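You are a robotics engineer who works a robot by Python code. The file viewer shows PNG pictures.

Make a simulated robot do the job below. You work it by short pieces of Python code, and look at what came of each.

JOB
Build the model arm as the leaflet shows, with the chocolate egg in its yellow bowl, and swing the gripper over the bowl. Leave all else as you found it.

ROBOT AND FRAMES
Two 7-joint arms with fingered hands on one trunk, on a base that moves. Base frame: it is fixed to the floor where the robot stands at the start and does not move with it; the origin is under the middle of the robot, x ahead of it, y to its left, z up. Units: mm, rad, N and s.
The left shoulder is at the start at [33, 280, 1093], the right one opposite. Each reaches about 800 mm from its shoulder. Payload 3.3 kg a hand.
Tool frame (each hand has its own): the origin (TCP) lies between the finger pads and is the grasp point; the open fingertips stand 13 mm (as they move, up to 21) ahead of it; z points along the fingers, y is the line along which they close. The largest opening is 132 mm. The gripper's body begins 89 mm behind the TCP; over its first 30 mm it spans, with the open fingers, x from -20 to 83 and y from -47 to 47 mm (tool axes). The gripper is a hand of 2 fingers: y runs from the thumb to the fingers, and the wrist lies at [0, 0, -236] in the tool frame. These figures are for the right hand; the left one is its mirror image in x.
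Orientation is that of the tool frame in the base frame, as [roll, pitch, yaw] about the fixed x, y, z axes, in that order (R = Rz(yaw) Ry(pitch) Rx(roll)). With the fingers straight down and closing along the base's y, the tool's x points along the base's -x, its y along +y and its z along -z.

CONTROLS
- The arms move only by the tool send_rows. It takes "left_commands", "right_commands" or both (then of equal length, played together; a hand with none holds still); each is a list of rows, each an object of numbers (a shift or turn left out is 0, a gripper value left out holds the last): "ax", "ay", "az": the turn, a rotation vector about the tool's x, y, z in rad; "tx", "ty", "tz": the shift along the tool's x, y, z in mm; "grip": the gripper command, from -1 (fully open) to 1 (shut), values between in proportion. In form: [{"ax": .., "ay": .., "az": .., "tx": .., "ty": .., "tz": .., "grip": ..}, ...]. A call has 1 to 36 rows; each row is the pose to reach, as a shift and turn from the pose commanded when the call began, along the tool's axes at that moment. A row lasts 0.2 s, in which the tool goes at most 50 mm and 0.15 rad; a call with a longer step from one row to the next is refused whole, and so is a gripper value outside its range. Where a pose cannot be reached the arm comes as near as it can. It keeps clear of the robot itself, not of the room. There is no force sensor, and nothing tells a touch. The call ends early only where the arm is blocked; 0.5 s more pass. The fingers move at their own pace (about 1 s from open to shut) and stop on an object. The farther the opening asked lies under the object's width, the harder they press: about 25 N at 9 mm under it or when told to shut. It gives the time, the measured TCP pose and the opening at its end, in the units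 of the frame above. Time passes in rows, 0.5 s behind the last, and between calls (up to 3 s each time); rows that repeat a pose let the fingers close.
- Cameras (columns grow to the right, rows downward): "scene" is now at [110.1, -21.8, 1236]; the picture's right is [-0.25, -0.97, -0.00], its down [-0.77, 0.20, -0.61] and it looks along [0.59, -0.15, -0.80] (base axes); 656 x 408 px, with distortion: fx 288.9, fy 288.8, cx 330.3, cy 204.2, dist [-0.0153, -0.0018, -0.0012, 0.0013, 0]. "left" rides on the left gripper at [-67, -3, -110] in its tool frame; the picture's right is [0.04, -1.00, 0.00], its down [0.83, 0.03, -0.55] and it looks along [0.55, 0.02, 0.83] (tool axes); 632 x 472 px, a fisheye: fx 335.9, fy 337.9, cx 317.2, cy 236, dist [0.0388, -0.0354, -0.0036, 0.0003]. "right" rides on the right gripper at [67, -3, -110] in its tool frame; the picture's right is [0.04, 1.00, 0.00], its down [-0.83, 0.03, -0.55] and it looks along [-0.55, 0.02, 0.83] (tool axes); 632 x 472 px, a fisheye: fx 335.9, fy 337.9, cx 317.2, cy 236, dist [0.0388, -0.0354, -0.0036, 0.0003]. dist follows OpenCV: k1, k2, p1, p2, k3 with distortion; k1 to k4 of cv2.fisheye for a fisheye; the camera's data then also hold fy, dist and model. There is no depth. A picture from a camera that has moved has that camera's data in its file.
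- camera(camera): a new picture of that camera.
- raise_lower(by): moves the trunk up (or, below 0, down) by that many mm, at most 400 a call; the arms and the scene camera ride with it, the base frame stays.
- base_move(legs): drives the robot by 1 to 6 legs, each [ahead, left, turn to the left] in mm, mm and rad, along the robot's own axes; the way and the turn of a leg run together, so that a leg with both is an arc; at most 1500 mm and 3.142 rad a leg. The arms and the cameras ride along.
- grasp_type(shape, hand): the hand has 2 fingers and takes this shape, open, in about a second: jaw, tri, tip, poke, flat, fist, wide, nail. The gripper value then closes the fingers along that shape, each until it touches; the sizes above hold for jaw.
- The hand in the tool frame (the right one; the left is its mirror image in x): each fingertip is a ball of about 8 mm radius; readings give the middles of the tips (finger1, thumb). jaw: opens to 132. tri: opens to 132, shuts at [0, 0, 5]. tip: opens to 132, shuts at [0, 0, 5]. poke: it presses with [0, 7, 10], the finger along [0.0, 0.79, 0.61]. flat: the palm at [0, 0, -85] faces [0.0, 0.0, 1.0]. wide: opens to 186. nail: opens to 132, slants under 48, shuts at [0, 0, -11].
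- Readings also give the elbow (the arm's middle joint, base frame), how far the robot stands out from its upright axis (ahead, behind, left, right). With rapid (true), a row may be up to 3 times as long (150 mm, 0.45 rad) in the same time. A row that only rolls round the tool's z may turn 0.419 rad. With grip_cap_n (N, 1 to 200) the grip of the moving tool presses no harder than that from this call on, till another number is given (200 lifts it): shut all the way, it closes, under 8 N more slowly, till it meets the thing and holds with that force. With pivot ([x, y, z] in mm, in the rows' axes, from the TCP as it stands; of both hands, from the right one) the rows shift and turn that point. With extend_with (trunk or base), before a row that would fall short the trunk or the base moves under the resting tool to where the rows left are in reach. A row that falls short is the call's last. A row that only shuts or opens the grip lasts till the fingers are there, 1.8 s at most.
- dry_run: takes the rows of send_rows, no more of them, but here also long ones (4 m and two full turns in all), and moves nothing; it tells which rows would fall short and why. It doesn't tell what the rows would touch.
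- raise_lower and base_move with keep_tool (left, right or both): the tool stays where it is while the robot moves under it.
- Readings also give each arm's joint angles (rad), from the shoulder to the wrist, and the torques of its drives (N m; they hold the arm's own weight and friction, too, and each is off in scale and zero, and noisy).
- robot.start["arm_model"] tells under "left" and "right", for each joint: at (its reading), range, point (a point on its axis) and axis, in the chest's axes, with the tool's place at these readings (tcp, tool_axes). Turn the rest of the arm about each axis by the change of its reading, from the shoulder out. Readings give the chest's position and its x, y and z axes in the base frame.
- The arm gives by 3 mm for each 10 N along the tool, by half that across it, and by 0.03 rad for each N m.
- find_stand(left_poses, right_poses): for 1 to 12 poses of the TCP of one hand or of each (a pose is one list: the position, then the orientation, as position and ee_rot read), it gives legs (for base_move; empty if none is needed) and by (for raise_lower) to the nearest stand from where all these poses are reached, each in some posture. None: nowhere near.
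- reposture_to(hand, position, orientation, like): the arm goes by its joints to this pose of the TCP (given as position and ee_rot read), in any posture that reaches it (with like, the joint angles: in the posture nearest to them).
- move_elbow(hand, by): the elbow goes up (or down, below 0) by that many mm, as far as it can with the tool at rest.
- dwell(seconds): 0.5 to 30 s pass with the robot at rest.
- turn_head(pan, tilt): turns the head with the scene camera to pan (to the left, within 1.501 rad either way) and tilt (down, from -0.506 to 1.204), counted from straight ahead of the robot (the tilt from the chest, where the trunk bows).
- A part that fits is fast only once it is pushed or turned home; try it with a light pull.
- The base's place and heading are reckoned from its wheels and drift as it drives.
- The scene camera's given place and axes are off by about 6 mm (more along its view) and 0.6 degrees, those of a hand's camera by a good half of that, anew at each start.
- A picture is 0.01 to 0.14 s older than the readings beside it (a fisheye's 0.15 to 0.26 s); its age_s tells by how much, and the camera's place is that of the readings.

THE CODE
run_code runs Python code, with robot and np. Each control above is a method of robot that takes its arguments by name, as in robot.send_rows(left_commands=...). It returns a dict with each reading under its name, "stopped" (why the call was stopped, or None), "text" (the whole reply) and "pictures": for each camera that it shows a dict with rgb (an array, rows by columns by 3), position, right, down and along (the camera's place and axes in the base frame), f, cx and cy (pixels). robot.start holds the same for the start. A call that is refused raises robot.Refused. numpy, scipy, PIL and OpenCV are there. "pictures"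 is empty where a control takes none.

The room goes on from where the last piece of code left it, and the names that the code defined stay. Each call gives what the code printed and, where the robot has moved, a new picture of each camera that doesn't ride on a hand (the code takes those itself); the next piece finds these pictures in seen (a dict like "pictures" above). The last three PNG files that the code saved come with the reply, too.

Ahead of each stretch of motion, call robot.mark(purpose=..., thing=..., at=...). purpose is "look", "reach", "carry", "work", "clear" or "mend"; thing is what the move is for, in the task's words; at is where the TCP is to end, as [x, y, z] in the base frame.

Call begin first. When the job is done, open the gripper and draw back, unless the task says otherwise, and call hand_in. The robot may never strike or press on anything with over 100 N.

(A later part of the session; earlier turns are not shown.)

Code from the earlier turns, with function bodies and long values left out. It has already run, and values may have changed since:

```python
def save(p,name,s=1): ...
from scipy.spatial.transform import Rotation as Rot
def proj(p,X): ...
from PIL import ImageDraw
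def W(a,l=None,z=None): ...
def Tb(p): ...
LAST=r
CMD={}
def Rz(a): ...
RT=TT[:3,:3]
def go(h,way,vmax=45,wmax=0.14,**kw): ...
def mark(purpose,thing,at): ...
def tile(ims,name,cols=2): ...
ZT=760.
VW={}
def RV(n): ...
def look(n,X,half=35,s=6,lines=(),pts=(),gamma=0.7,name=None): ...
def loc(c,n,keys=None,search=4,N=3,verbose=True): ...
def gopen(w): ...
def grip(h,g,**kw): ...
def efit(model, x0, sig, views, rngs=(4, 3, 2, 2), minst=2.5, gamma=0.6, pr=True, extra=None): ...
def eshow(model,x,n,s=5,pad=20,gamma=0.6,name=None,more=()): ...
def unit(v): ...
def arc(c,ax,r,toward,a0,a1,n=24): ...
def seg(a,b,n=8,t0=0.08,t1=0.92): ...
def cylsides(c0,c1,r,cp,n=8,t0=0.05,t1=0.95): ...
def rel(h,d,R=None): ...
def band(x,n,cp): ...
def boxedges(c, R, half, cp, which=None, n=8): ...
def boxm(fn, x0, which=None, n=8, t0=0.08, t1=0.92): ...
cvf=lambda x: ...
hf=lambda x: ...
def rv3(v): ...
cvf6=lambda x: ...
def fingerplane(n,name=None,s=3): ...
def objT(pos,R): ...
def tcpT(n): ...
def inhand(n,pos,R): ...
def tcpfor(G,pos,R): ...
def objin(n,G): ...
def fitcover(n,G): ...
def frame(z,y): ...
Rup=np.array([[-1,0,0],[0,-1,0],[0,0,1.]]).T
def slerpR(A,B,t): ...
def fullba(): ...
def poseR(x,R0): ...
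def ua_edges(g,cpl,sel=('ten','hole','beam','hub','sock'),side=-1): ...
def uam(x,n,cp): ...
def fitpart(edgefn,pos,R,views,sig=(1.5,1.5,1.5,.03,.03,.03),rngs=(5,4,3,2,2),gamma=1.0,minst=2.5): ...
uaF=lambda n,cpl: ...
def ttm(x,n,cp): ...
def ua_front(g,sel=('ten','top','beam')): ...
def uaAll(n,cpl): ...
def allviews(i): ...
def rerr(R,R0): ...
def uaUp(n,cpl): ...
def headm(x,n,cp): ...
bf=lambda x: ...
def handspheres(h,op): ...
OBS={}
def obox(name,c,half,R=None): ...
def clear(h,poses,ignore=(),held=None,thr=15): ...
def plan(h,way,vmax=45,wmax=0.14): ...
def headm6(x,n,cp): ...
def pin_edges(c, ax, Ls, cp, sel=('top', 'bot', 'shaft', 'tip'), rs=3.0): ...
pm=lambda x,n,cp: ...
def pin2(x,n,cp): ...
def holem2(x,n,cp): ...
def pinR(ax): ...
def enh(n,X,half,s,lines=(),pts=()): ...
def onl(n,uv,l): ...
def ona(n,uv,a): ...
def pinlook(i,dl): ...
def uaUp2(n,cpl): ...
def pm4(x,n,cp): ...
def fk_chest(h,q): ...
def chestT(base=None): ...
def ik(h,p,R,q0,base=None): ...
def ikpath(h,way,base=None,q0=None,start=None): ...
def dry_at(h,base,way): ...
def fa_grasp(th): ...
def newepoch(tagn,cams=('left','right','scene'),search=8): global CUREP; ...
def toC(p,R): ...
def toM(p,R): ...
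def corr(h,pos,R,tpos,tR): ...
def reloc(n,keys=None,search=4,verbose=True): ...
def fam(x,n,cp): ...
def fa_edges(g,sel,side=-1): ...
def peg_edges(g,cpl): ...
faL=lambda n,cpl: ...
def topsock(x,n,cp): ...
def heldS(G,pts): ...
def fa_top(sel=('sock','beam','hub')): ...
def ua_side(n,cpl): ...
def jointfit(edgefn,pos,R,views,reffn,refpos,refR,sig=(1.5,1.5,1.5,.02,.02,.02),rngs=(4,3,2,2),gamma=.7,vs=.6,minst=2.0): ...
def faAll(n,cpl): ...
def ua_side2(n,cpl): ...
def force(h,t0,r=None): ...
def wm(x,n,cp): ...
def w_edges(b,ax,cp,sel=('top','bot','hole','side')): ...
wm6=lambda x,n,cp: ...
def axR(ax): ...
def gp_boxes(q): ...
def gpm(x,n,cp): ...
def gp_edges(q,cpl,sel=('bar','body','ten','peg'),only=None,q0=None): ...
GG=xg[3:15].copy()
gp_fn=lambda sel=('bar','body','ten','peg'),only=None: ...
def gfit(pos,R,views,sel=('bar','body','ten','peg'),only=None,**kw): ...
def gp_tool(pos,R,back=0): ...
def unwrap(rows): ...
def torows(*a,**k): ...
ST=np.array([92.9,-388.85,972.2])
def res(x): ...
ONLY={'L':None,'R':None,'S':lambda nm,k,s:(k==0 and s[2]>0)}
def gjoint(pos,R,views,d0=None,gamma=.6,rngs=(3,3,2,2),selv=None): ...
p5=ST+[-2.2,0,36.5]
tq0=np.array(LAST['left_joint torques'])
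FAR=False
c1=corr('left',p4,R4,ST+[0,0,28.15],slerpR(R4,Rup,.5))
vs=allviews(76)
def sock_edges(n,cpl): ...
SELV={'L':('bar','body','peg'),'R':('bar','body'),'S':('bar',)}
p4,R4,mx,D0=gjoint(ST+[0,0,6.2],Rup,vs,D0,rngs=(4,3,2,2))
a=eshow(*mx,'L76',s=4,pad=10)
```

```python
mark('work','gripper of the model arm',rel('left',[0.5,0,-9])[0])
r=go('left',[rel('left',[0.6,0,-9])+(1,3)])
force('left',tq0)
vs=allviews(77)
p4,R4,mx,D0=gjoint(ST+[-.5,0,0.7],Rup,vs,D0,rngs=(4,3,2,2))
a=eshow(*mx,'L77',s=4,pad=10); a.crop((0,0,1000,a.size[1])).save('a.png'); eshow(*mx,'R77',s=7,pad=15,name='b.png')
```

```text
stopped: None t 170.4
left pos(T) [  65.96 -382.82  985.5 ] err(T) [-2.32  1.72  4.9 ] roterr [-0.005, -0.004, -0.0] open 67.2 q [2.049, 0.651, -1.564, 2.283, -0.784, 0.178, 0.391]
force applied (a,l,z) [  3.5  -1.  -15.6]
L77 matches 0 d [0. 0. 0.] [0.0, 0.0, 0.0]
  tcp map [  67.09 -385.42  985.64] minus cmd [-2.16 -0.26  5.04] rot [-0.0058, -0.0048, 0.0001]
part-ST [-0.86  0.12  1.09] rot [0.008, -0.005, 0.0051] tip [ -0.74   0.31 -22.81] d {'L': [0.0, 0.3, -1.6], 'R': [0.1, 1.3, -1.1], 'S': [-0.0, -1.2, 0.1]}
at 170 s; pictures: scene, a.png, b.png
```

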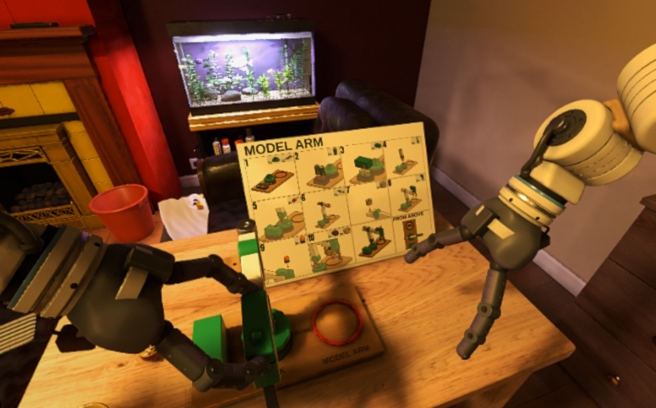

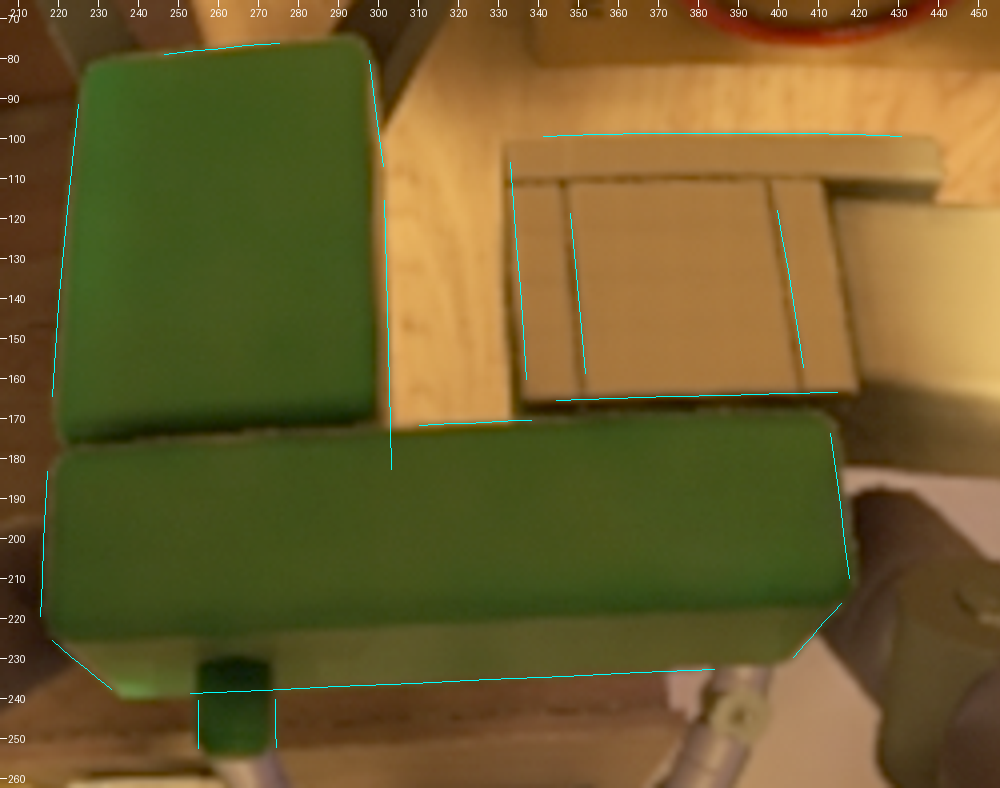

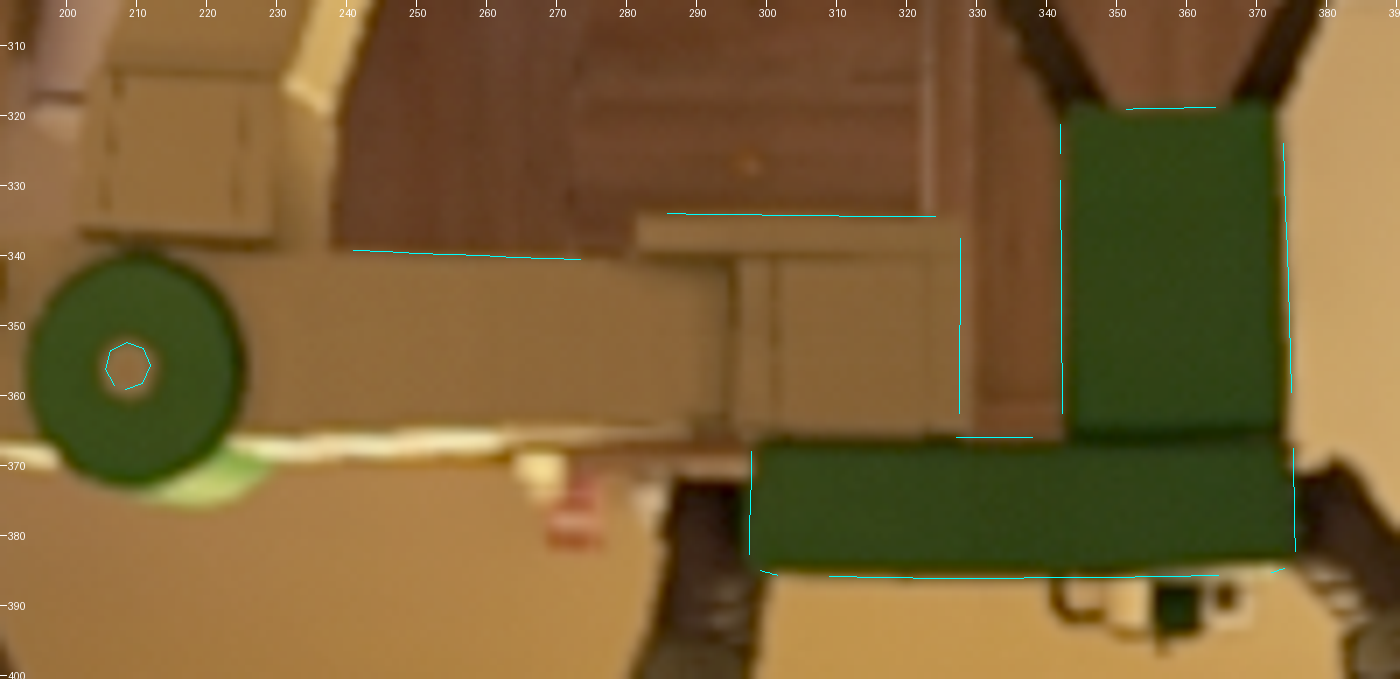

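```python
r=go('left',[rel('left',[-0.8,0,9])+(1,4)])
force('left',tq0)
vs=allviews(78)
p4,R4,mx,D0=gjoint(ST+[-.5,0,1.5],Rup,vs,D0,rngs=(4,3,2,2))
a=eshow(*mx,'L78',s=4,pad=10); a.crop((0,0,1000,a.size[1])).save('a.png')
```

```text
stopped: None t 171.4
left pos(T) [  67.29 -384.16  986.9 ] err(T) [-0.19  0.38 -2.7 ] roterr [0.004, 0.002, -0.002] open 67.6 q [2.058, 0.646, -1.555, 2.278, -0.794, 0.195, 0.401]
force applied (a,l,z) [-0.  -1.4  3.1]
L78 matches 6 d [1.22 0.55 0.38] [-0.0004, 0.0018, 0.0013]
  tcp map [  68.23 -384.58  988.11] minus cmd [-0.23  0.58 -1.49] rot [0.0026, 0.0006, -0.0001]
part-ST [0.04 0.42 1.14] rot [0.0075, 0.0076, -0.0007] tip [ -0.14   0.6  -22.76] d {'L': [0.1, 0.7, -0.1], 'R': [-0.0, 1.9, -0.6], 'S': [-0.0, -1.1, 0.1]}
at 171 s; pictures: scene, a.png
```

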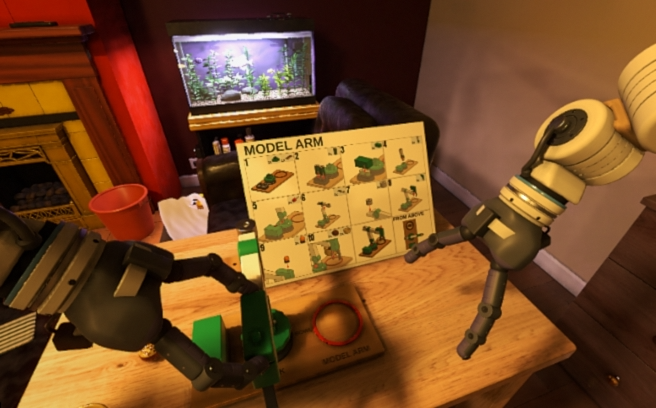

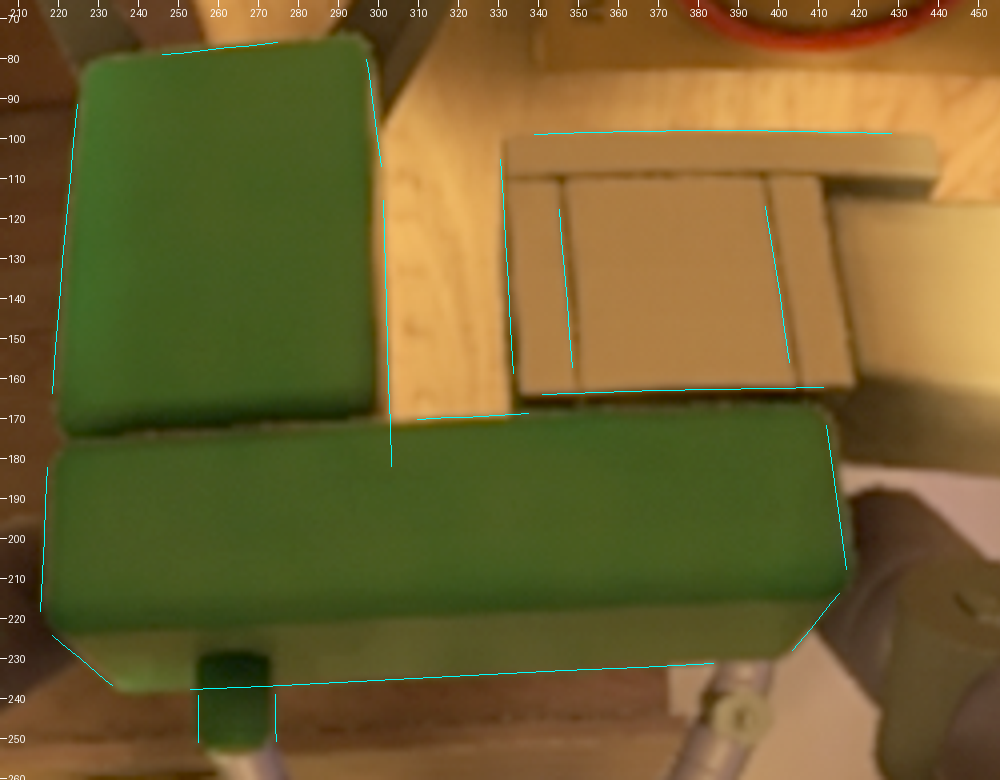

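```python
def viewsof(X,dmax=420,m=20):
    o=[]
    for n in VW:
        try:
            p=RV(n); u=proj(p,W(X)); H_,W_=p['rgb'].shape[:2]
            d=np.linalg.norm(Tb(p['position'])-X)
            if m<u[0]<W_-m and m<u[1]<H_-m and (W(X)-p['position'])@p['along']>0 and d<dmax: o.append((round(d),n))
        except Exception as e: pass
    return sorted(o)
LAMP=np.array([122,-38,775.]);vl=viewsof(LAMP,420);print(vl)
ims=[]
for d,n in vl[:20]:
    im=look(n,LAMP,half=36,s=5); ImageDraw.Draw(im).text((150,340),n,fill=(0,255,255)); ims.append(im)
tile(ims,'a.png',cols=5)
```

```text
[(188, 'L21'), (259, 'L70'), (272, 'L13'), (300, 'L12'), (312, 'L4'), (315, 'L73'), (319, 'Rr'), (341, 'L7'), (342, 'L15'), (342, 'L19'), (342, 'L20'), (346, 'L18'), (347, 'L23'), (350, 'L14')]
at 171 s; pictures: a.png
```

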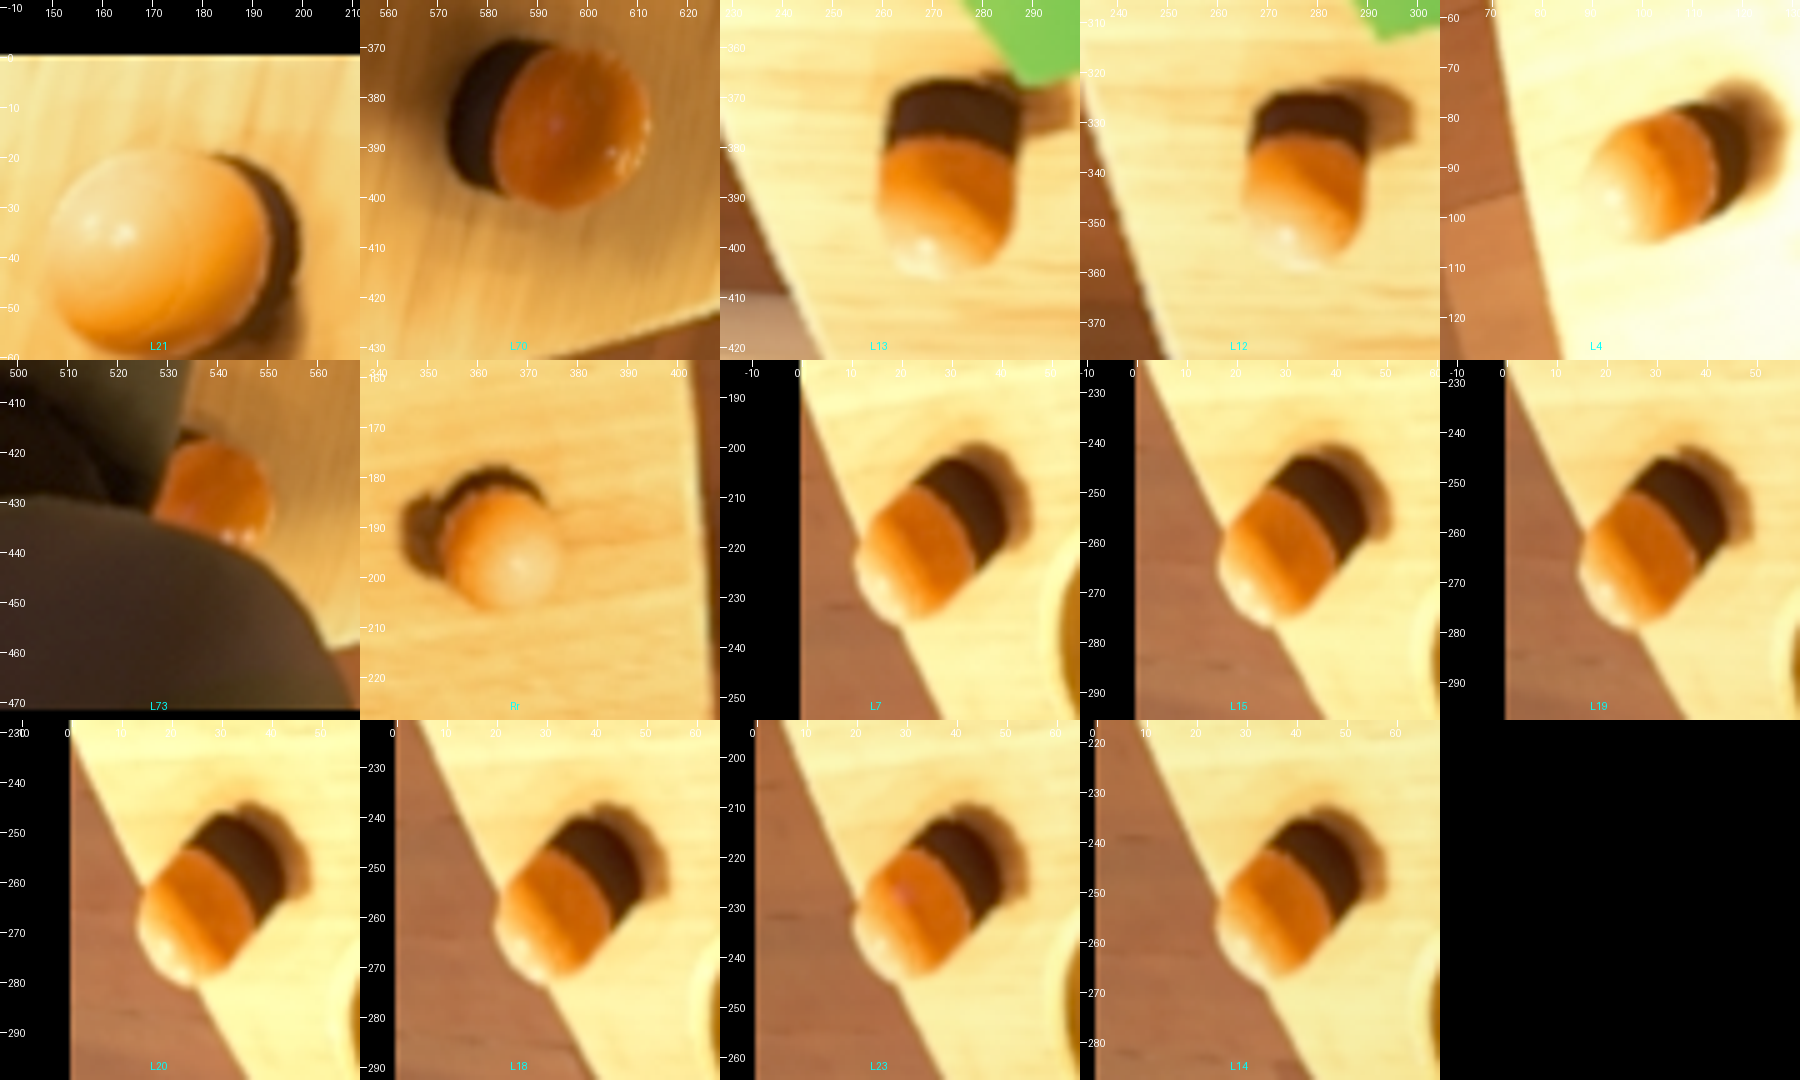

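```python
def sph_sil(c,r,cp,up,a0=-70,a1=70,n=14):
    d=cp-c;L=np.linalg.norm(d);d=d/L
    return arc(c+d*r*r/L,d,r*np.sqrt(1-r*r/L/L),up,a0,a1,n)
def lamp_edges(b,ax,q,cp,sel=('bot','mid','side','dome')):
    r,hb,hc=q;o=[]
    if 'bot' in sel:o+=[arc(b,ax,r-.2,cp-b,-62,62,12)]
    if 'mid' in sel:o+=[arc(b+ax*hb,ax,r,cp-b,-62,62,12)]
    if 'side' in sel:o+=cylsides(b,b+ax*hc,r,cp,6,.1,.95)
    if 'dome' in sel:o+=[sph_sil(b+ax*hc,r,cp,ax)]
    return o
lv=['L21','L70','L13','L12','L7','L4']
lm=lambda x,n,cp:lamp_edges(np.array([x[0],x[1],ZT])+x[5+3*lv.index(n):8+3*lv.index(n)],np.array([0,0,1.]),x[2:5],cp)
xl=efit(lm,[120,-41,10.8,12,21]+[0]*18,[4,4,1,2,3]+[.7]*18,lv,rngs=(8,6,4,3,2,2),gamma=1.0)
tile([eshow(lm,xl,n,s=7,pad=12) for n in lv],'a.png',cols=3)
```

```text
fit [121.322, -45.447, 10.718, 11.422, 18.631, 0.412, -0.2, 0.113, -0.101, -0.131, -0.107, -0.115, 0.246, 0.091, -0.137, -0.038, 0.081, 0.053, 0.151, 0.225, -0.07, -0.164, -0.071] +- [0.364, 0.323, 0.079, 0.192, 0.31, 0.394, 0.341, 0.609, 0.513, 0.346, 0.527, 0.58, 0.35, 0.418, 0.549, 0.353, 0.489, 0.402, 0.557, 0.449, 0.377, 0.462, 0.597] rms 0.51 used 277/300
at 171 s; pictures: a.png
```

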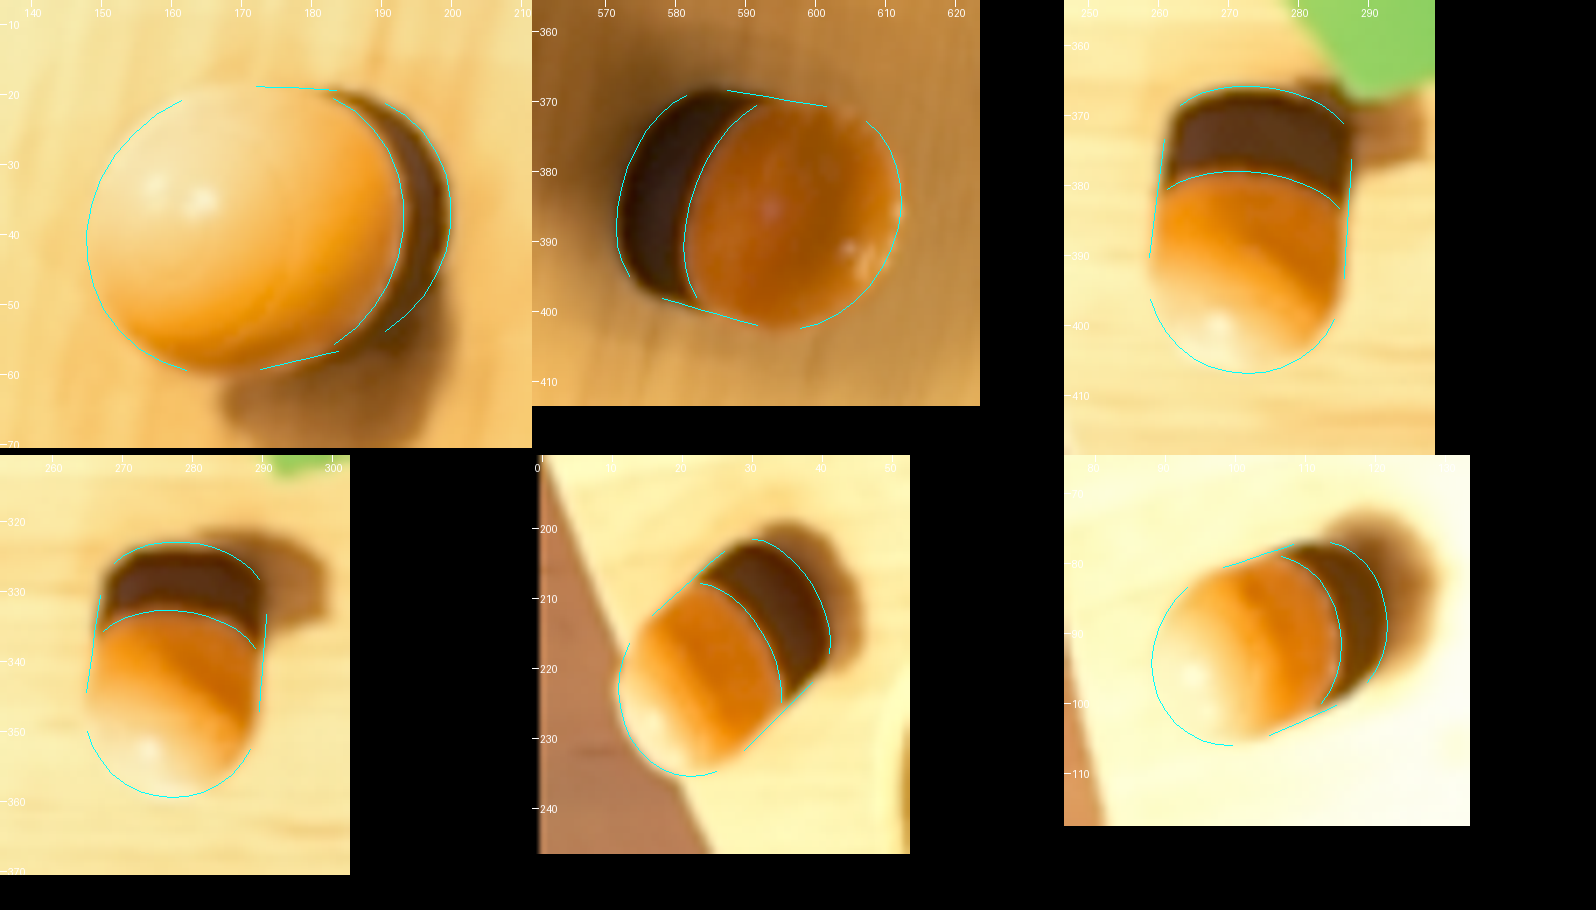

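```python
LQ=xl[2:5].copy(); LAMP=np.array([xl[0],xl[1],ZT])
GPF=np.array([92.6,-388.85,973.3])
obox('gbar',GPF+Rup@[23.6,0,9.4],[37.2,13.7,9.4]); obox('gbody',GPF+Rup@[45,0,-23],[15.8,13.7,23]); obox('gfing',GPF+Rup@[45,0,-75],[28,5,29]); obox('gpeg',GPF+Rup@[44.5,0,24],[4,4,5.5])
obox('lamp',LAMP+[0,0,14.6],[10.7,10.7,14.7])
LPEG=GPF+Rup@[44.5,0,18.8]
tl=np.radians(35)
def lamp_tool(b,phi,back=0,h=12.5):
    Rt=frame(Rz(phi)@[0,-np.sin(tl),-np.cos(tl)],Rz(phi)@[-1,0,0]); return W(b+[0,0,h])-Rt@np.array([0,1.0,3.0+back]),Rt
p0,R0=CMD['left']
w1=(p0+RT@[0,0,-2]-R0[:,2]*45,R0)
print(np.round(robot.start['arm_model']['left']['range'],2).tolist())
for phi in (0,20,40,60):
    print(phi); ph=np.radians(phi)
    ikpath('left',[w1,(W([95,-200,980]),slerpR(R0,lamp_tool(LAMP,ph)[1],.5)),toC(*lamp_tool(LAMP,ph,60)),toC(*lamp_tool(LAMP,ph)),toC(*lamp_tool(LAMP+[0,-40,150],ph)),toC(*lamp_tool(LPEG+[0,0,20],0))])
```

```text
[[-1.15, 2.97], [-0.4, 2.57], [-2.57, 2.57], [0.03, 2.51], [-1.47, 1.47], [-2.01, 2.01], [-3.0, 3.0]]
0
[  67. -354. 1020.] q [ 2.13  0.75 -1.52  2.27 -0.82  0.34  0.4 ] err 0.0/0.0 elbow [  35.   60. 1207.]
[  95. -200.  980.] q [ 2.14  1.19 -1.63  2.24 -1.04  0.6  -0.1 ] err 0.0/0.0 elbow [ -42.  151. 1159.]
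[122.  -9. 826.] q [ 1.91  1.43 -1.93  1.72 -1.22  0.58 -1.1 ] err 0.0/0.0 elbow [ -89.  181. 1104.]
[122. -43. 776.] q [ 1.76  1.38 -1.98  1.79 -0.96  0.49 -0.99] err 0.0/0.0 elbow [ -75.  175. 1094.]
[122. -83. 926.] q [ 2.11  1.34 -1.75  1.96 -1.32  0.64 -0.68] err 0.0/0.0 elbow [ -72.  172. 1133.]
[  48. -386. 1027.] q [ 2.21  0.5  -1.46  2.17 -0.95  0.4   0.55] err 0.0/0.0 elbow [  49.   -4. 1244.]
20
[  67. -354. 1020.] q [ 2.13  0.75 -1.52  2.27 -0.82  0.34  0.4 ] err 0.0/0.0 elbow [  35.   60. 1207.]
[  95. -200.  980.] q [ 2.15  1.24 -1.59  2.35 -1.03  0.49  0.12] err 0.0/0.0 elbow [ -53.  158. 1155.]
[109. -11. 826.] q [ 1.89  1.67 -1.86  2.02 -1.09  0.38 -0.68] err 0.0/0.0 elbow [-154.  195. 1087.]
[121. -43. 776.] q [ 1.77  1.55 -2.    2.02 -0.82  0.25 -0.64] err 0.0/0.0 elbow [-123.  190. 1088.]
[121. -83. 926.] q [ 2.11  1.49 -1.68  2.2  -1.24  0.45 -0.23] err 0.0/0.0 elbow [-110.  186. 1116.]
[  48. -386. 1027.] q [ 2.21  0.5  -1.47  2.17 -0.94  0.4   0.55] err 0.0/0.0 elbow [  48.   -4. 1245.]
40
[  67. -354. 1020.] q [ 2.13  0.75 -1.52  2.27 -0.82  0.34  0.4 ] err 0.0/0.0 elbow [  35.   60. 1207.]
[  95. -200.  980.] q [ 2.18  1.26 -1.57  2.46 -1.04  0.38  0.36] err 0.0/0.0 elbow [ -59.  161. 1156.]
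[ 98. -17. 826.] q [ 1.93  1.84 -1.87  2.3  -1.02  0.11 -0.28] err 0.0/0.0 elbow [-201.  196. 1072.]
[120. -43. 776.] q [ 1.82  1.67 -2.08  2.22 -0.73 -0.04 -0.31] err 0.0/0.0 elbow [-156.  195. 1081.]
[120. -83. 926.] q [ 2.18  1.55 -1.66  2.43 -1.24  0.25  0.25] err 0.0/0.0 elbow [-126.  191. 1110.]
[  48. -386. 1027.] q [ 2.63  0.44 -2.04  2.19 -0.38  0.45  0.64] err 0.0/0.8 elbow [ -16.  -12. 1319.]
60
[  67. -354. 1020.] q [ 2.13  0.75 -1.52  2.27 -0.82  0.34  0.4 ] err 0.0/0.0 elbow [  35.   60. 1207.]
[  95. -200.  980.] q [ 2.96  1.06 -2.54  2.5  -0.63  0.27  0.55] err 8.8/8.8 elbow [-100.  143. 1241.]
[ 90. -26. 826.] q [ 0.03  2.16 -0.78  2.5   0.   -0.23  0.06] err 6.2/28.0 elbow [-135.  155. 1239.]
[120. -43. 776.] q [-0.24  1.88 -0.42  2.4  -0.19 -0.4   0.06] err 0.0/0.0 elbow [-109.  179. 1161.]
[120. -83. 926.] q [ 0.03  2.56 -0.34  2.5  -0.05  0.03  0.62] err 19.6/19.6 elbow [-134.   69. 1332.]
[  48. -386. 1027.] q [-0.85  2.56  1.55  2.23 -0.81  0.4   0.55] err 17.4/24.0 elbow [  32.   20. 1252.]
at 171 s; pictures: none, as the robot has not moved
```

```python
g88=gopen(88);g44=gopen(44)
pre=toC(*lamp_tool(LAMP,0,55))
way=[w1+(g88,20),(W([95,-200,985]),slerpR(R0,pre[1],.6),gopen(60),45),(pre[0]+RT@[-4,-25,55],pre[1],g44,45),pre+(g44,30)]
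clear('left',plan('left',way),thr=30)
mark('clear','gripper of the model arm',w1[0])
r=go('left',[(p0+RT@[0,0,-2.2],R0,1,10),(p0+RT@[0,0,-2.2],R0,g88,10)])
if r['left_opening']>82:
    mark('reach','lamp',toC(*lamp_tool(LAMP,0))[0])
    r=go('left',way)
    loc('left','L79'); VW['L79']['skip']=True
    lm1=lambda x,n,cp:lamp_edges(x[:3],unit([x[3],x[4],1]),LQ,cp)
    x=efit(lm1,[*LAMP,0,0],[2,2,.5,.005,.005],['L79'],rngs=(6,4,3,2,2),gamma=.8); print(x[:3]-LAMP)
    save(RV('L79'),'b.png',1.5);eshow(lm1,x,'L79',s=8,name='a.png')
```

```text
rows 15 {'fore': (10.5, 0, 'finger'), 'fsock': (16.5, 0, 'finger'), 'gbar': (-4.3, 0, 'finger'), 'gbody': (14.5, 0, 'finger'), 'gpeg': (-0.6, 0, 'finger')}
stopped: None t 172.7
left pos(T) [  66.9  -383.65  985.4 ] err(T) [-0.59  0.88 -2.  ] roterr [0.004, -0.001, 0.001] open 88.6 q [2.054, 0.649, -1.557, 2.283, -0.794, 0.187, 0.401]
stopped: None t 176.8
left pos(T) [122.9  -12.45 821.7 ] err(T) [ 1.3  -0.86  0.18] roterr [-0.0, -0.0, -0.003] open 42.6 q [1.868, 1.435, -1.894, 1.733, -1.21, 0.572, -1.098]
L79 matches 99 d [-1.19 -0.51 -0.  ] [-0.0008, 0.0003, 0.0008]
  tcp map [122.31 -12.35 821.28] minus cmd [-0.01 -0.17 -0.24] rot [-0.0004, -0.0025, -0.0022]
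fit [121.461, -46.41, 761.237, -0.0, -0.0] +- [0.125, 0.539, 0.391, 0.005, 0.005] rms 0.50 used 50/50
[ 0.14 -0.96 -0.27]
at 177 s; pictures: scene, b.png, a.png
```

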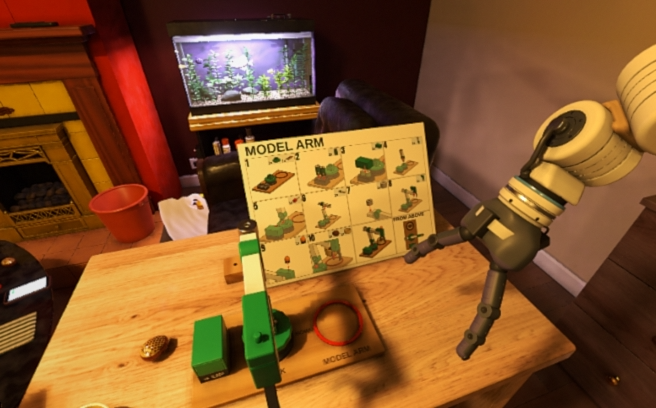

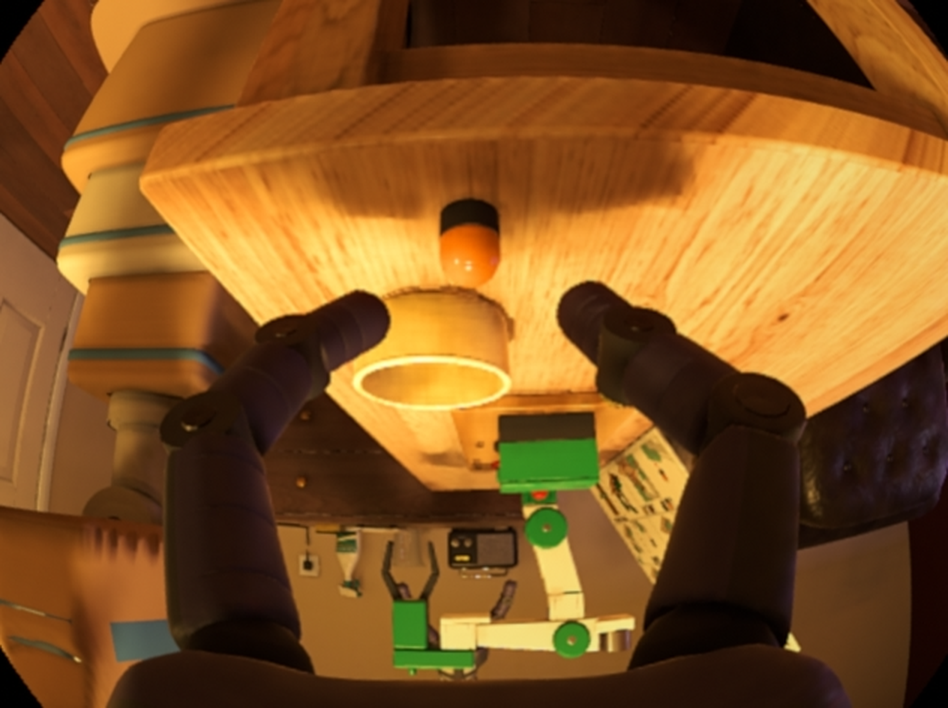

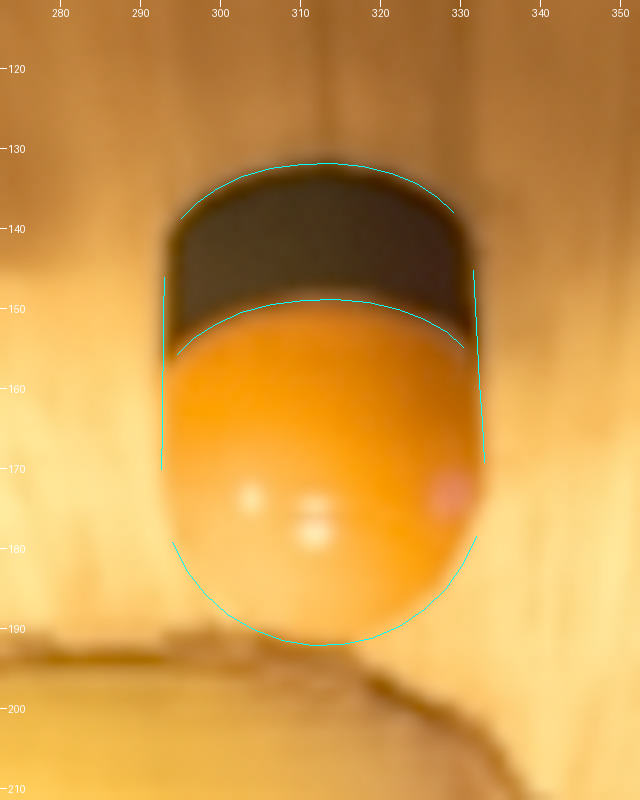

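```python
LAMP=np.array([121.4,-45.9,ZT])
def lamp_tool(b,phi,back=0,h=12.5):
    Rt=frame(Rz(phi)@[0,-np.sin(tl),-np.cos(tl)],Rz(phi)@[-1,0,0]); return W(b+[0,0,h])-Rt@np.array([0,0.8,4.0+back]),Rt
pc,Rc1=toC(*lamp_tool(LAMP,0)); g36=gopen(36)
r=go('left',[(pc-Rc1[:,2]*12,Rc1,g36,25),(pc,Rc1,g36,8)])
loc('left','L80'); VW['L80']['skip']=True
x=efit(lm1,[*LAMP,0,0],[2,2,.3,.005,.005],['L80'],rngs=(6,4,3,2,2),gamma=.8)
T_=tcpT('L80'); print('tip mid rel lamp',Tb(T_[:3,3]+T_[:3,:3]@[0,.8,4])-x[:3],LAST['left_fingertips'])
eshow(lm1,x,'L80',s=5,pad=50,name='a.png')
```

```text
stopped: None t 178.1
left pos(T) [122.12 -41.23 777.9 ] err(T) [0.66 1.79 0.62] roterr [-0.001, 0.001, -0.005] open 35.9 q [1.721, 1.391, -1.927, 1.792, -0.99, 0.489, -1.007]
L80 matches 36 d [-0.36  0.1   1.38] [-0.0012, 0.0003, -0.0003]
  tcp map [121.74 -43.06 778.04] minus cmd [-0.46  0.54  0.76] rot [-0.0011, -0.0005, -0.0048]
fit [121.365, -45.738, 761.57, -0.0, -0.002] +- [0.114, 0.408, 0.232, 0.005, 0.005] rms 0.70 used 47/50
tip mid rel lamp [-0.43  0.38 13.2 ] [[-0.5, 26.2, 4.3], [0.0, -26.3, 3.8]]
at 178 s; pictures: scene, a.png
```

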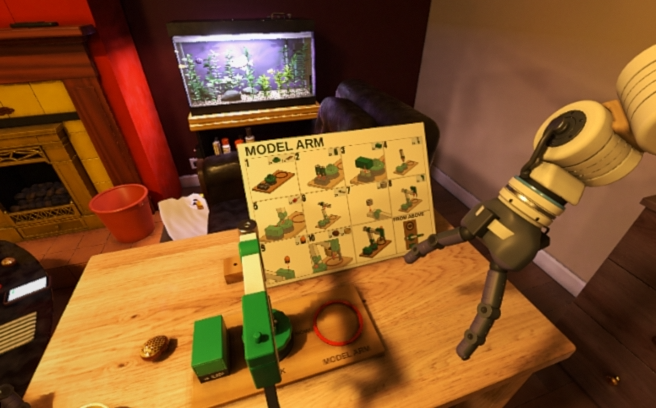

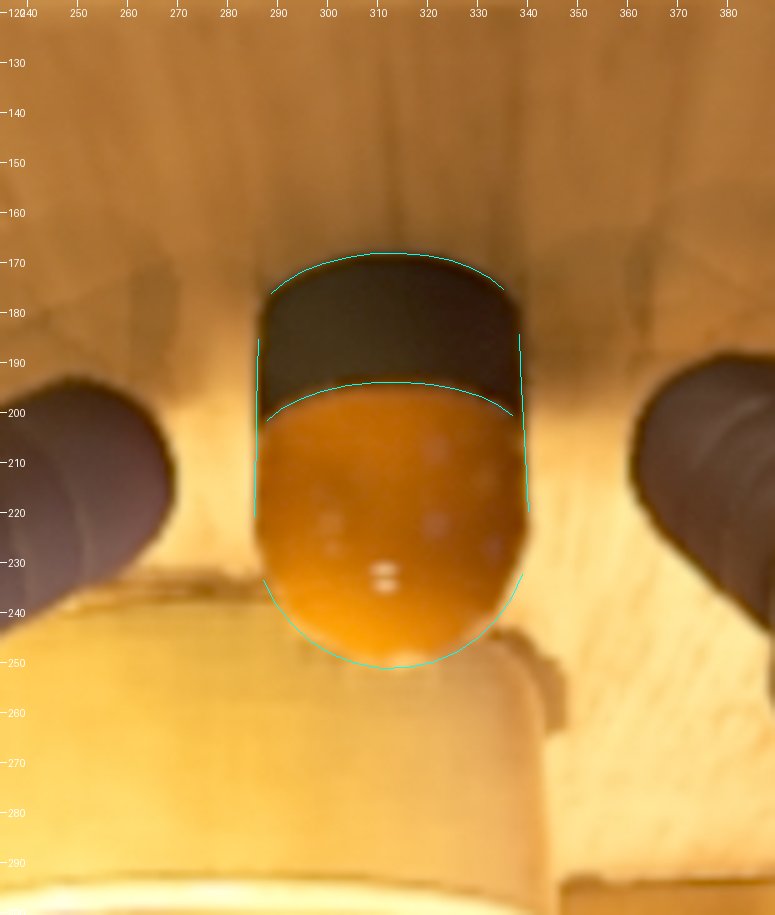

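```python
r=go('left',[rel('left',[0,0,-0.8])+(gopen(26),10)])
r=grip('left',1)
loc('left','L81'); VW['L81']['skip']=True
lm2=lambda x,n,cp:lamp_edges(x[:3],unit([x[3],x[4],1]),LQ,cp,('bot','mid','dome'))+cylsides(x[:3],x[:3]+unit([x[3],x[4],1])*11,LQ[0],cp,4,.1,.5)
x=efit(lm2,[*LAMP,0,0],[2,2,1,.03,.03],['L81'],rngs=(6,4,3,2,2),gamma=.8)
print(x[:3]-LAMP,LAST['left_fingertips'])
eshow(lm2,x,'L81',s=5,pad=50,name='a.png')
```

```text
stopped: None t 179.0
left pos(T) [121.85 -41.47 777.4 ] err(T) [0.4  1.54 0.92] roterr [0.001, -0.0, -0.003] open 24.5 q [1.719, 1.391, -1.927, 1.794, -0.988, 0.485, -1.005]
stopped: None t 180.1
left pos(T) [121.85 -41.47 777.4 ] err(T) [0.4  1.54 0.92] roterr [0.001, -0.0, -0.003] open 18.9 q [1.719, 1.391, -1.927, 1.794, -0.988, 0.485, -1.005]
L81 matches 49 d [0.17 0.13 1.58] [-0.0016, 0.0014, 0.0004]
  tcp map [122.2  -43.55 777.53] minus cmd [-0.    0.06  1.05] rot [-0.0013, -0.0021, -0.0038]
fit [122.328, -46.692, 761.238, -0.002, -0.05] +- [0.16, 0.515, 0.263, 0.011, 0.017] rms 0.38 used 46/46
[ 0.93 -0.79 -0.27] [[0.3, 15.8, 4.5], [0.4, -16.1, 3.8]]
at 180 s; pictures: scene, a.png
```

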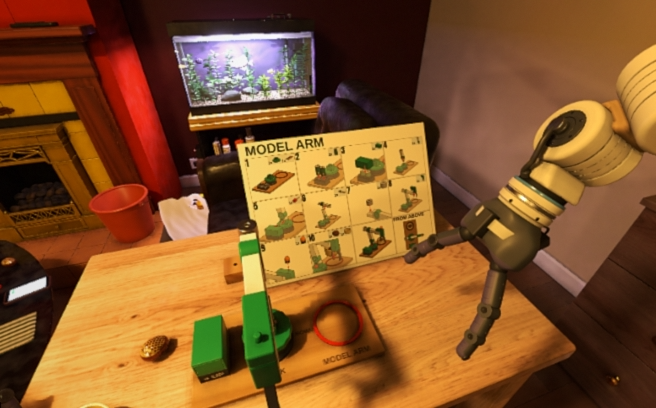

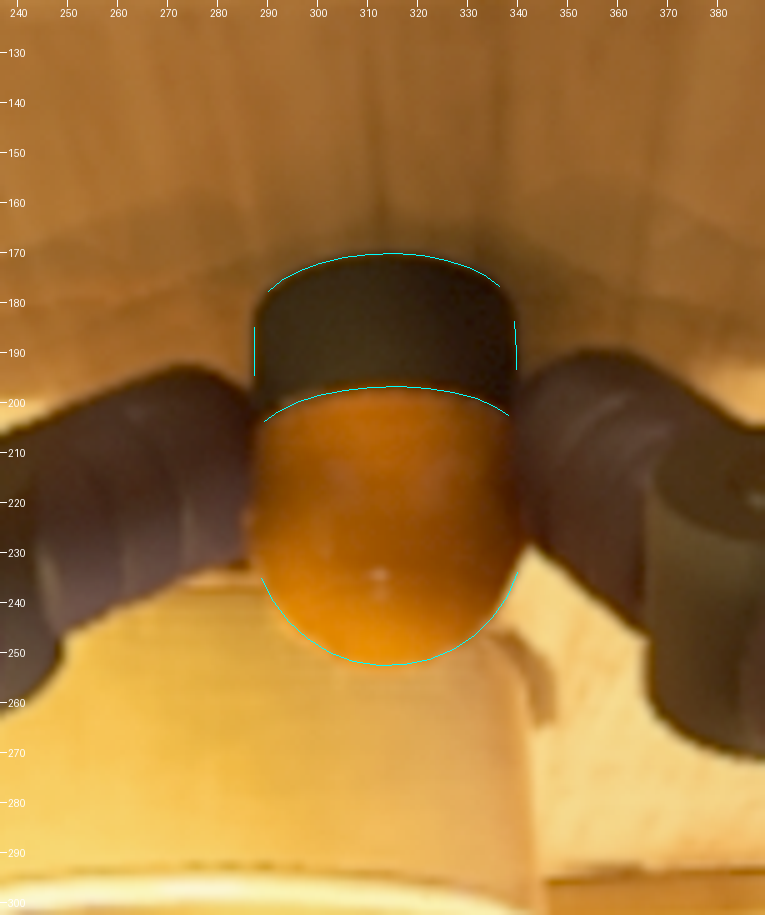

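```python
x=efit(lm2,[*LAMP,0,0],[2,2,.3,.005,.005],['L81'],rngs=(4,3,2,2),gamma=.8)
G=inhand('L81',x[:3],np.eye(3)); OBS.pop('lamp',None)
hov=toC(*tcpfor(G,LPEG+[0,0,19],np.eye(3)))
hov0=toC(*tcpfor(G,LPEG+[3,45,36],np.eye(3)))
way=[rel('left',[0,0,25])+(1,15),(W([112,-90,905]),hov[1],1,45),(W([80,-230,1015]),hov[1],1,45),hov0+(1,45),hov+(1,16)]
ps=plan('left',way); clear('left',ps,held=(19,heldS(G,[(0,0,9,11),(0,0,19,11)])),thr=30)
mark('carry','lamp',toC(*tcpfor(G,LPEG,np.eye(3)))[0])
r=go('left',way)
vs=allviews(82)
pl,Rl=objin('L82',G); print(pl-LPEG,Rl[:,2])
tile([look('L82',LPEG+[15,0,5],half=130,s=3.5),look('R82',LPEG+[15,0,5],half=55,s=8)],'a.png'); look('Sx82',LPEG+[0,0,10],half=50,s=8,name='b.png')
```

```text
fit [122.282, -47.078, 761.449, -0.0, -0.002] +- [0.114, 0.392, 0.204, 0.005, 0.005] rms 0.61 used 46/46
rows 17 {'table': (9.4, 0, 'held'), 'bowl': (25.7, 2, 'held'), 'gbar': (17.0, 16, 'held'), 'gpeg': (6.3, 16, 'held')}
stopped: None t 184.5
left pos(T) [  47.23 -383.88 1026.3 ] err(T) [ 0.18  0.8  -0.88] roterr [0.002, 0.002, 0.001] open 18.5 q [2.224, 0.518, -1.461, 2.192, -0.937, 0.401, 0.564]
L82 matches 0 d [0. 0. 0.] [0.0, 0.0, 0.0]
  tcp map [  47.28 -385.43 1026.35] minus cmd [-0.74 -0.11 -0.83] rot [0.0021, 0.0011, -0.0007]
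[-0.76 -0.08 18.16] [ 0. -0.  1.]
at 185 s; pictures: scene, a.png, b.png
```

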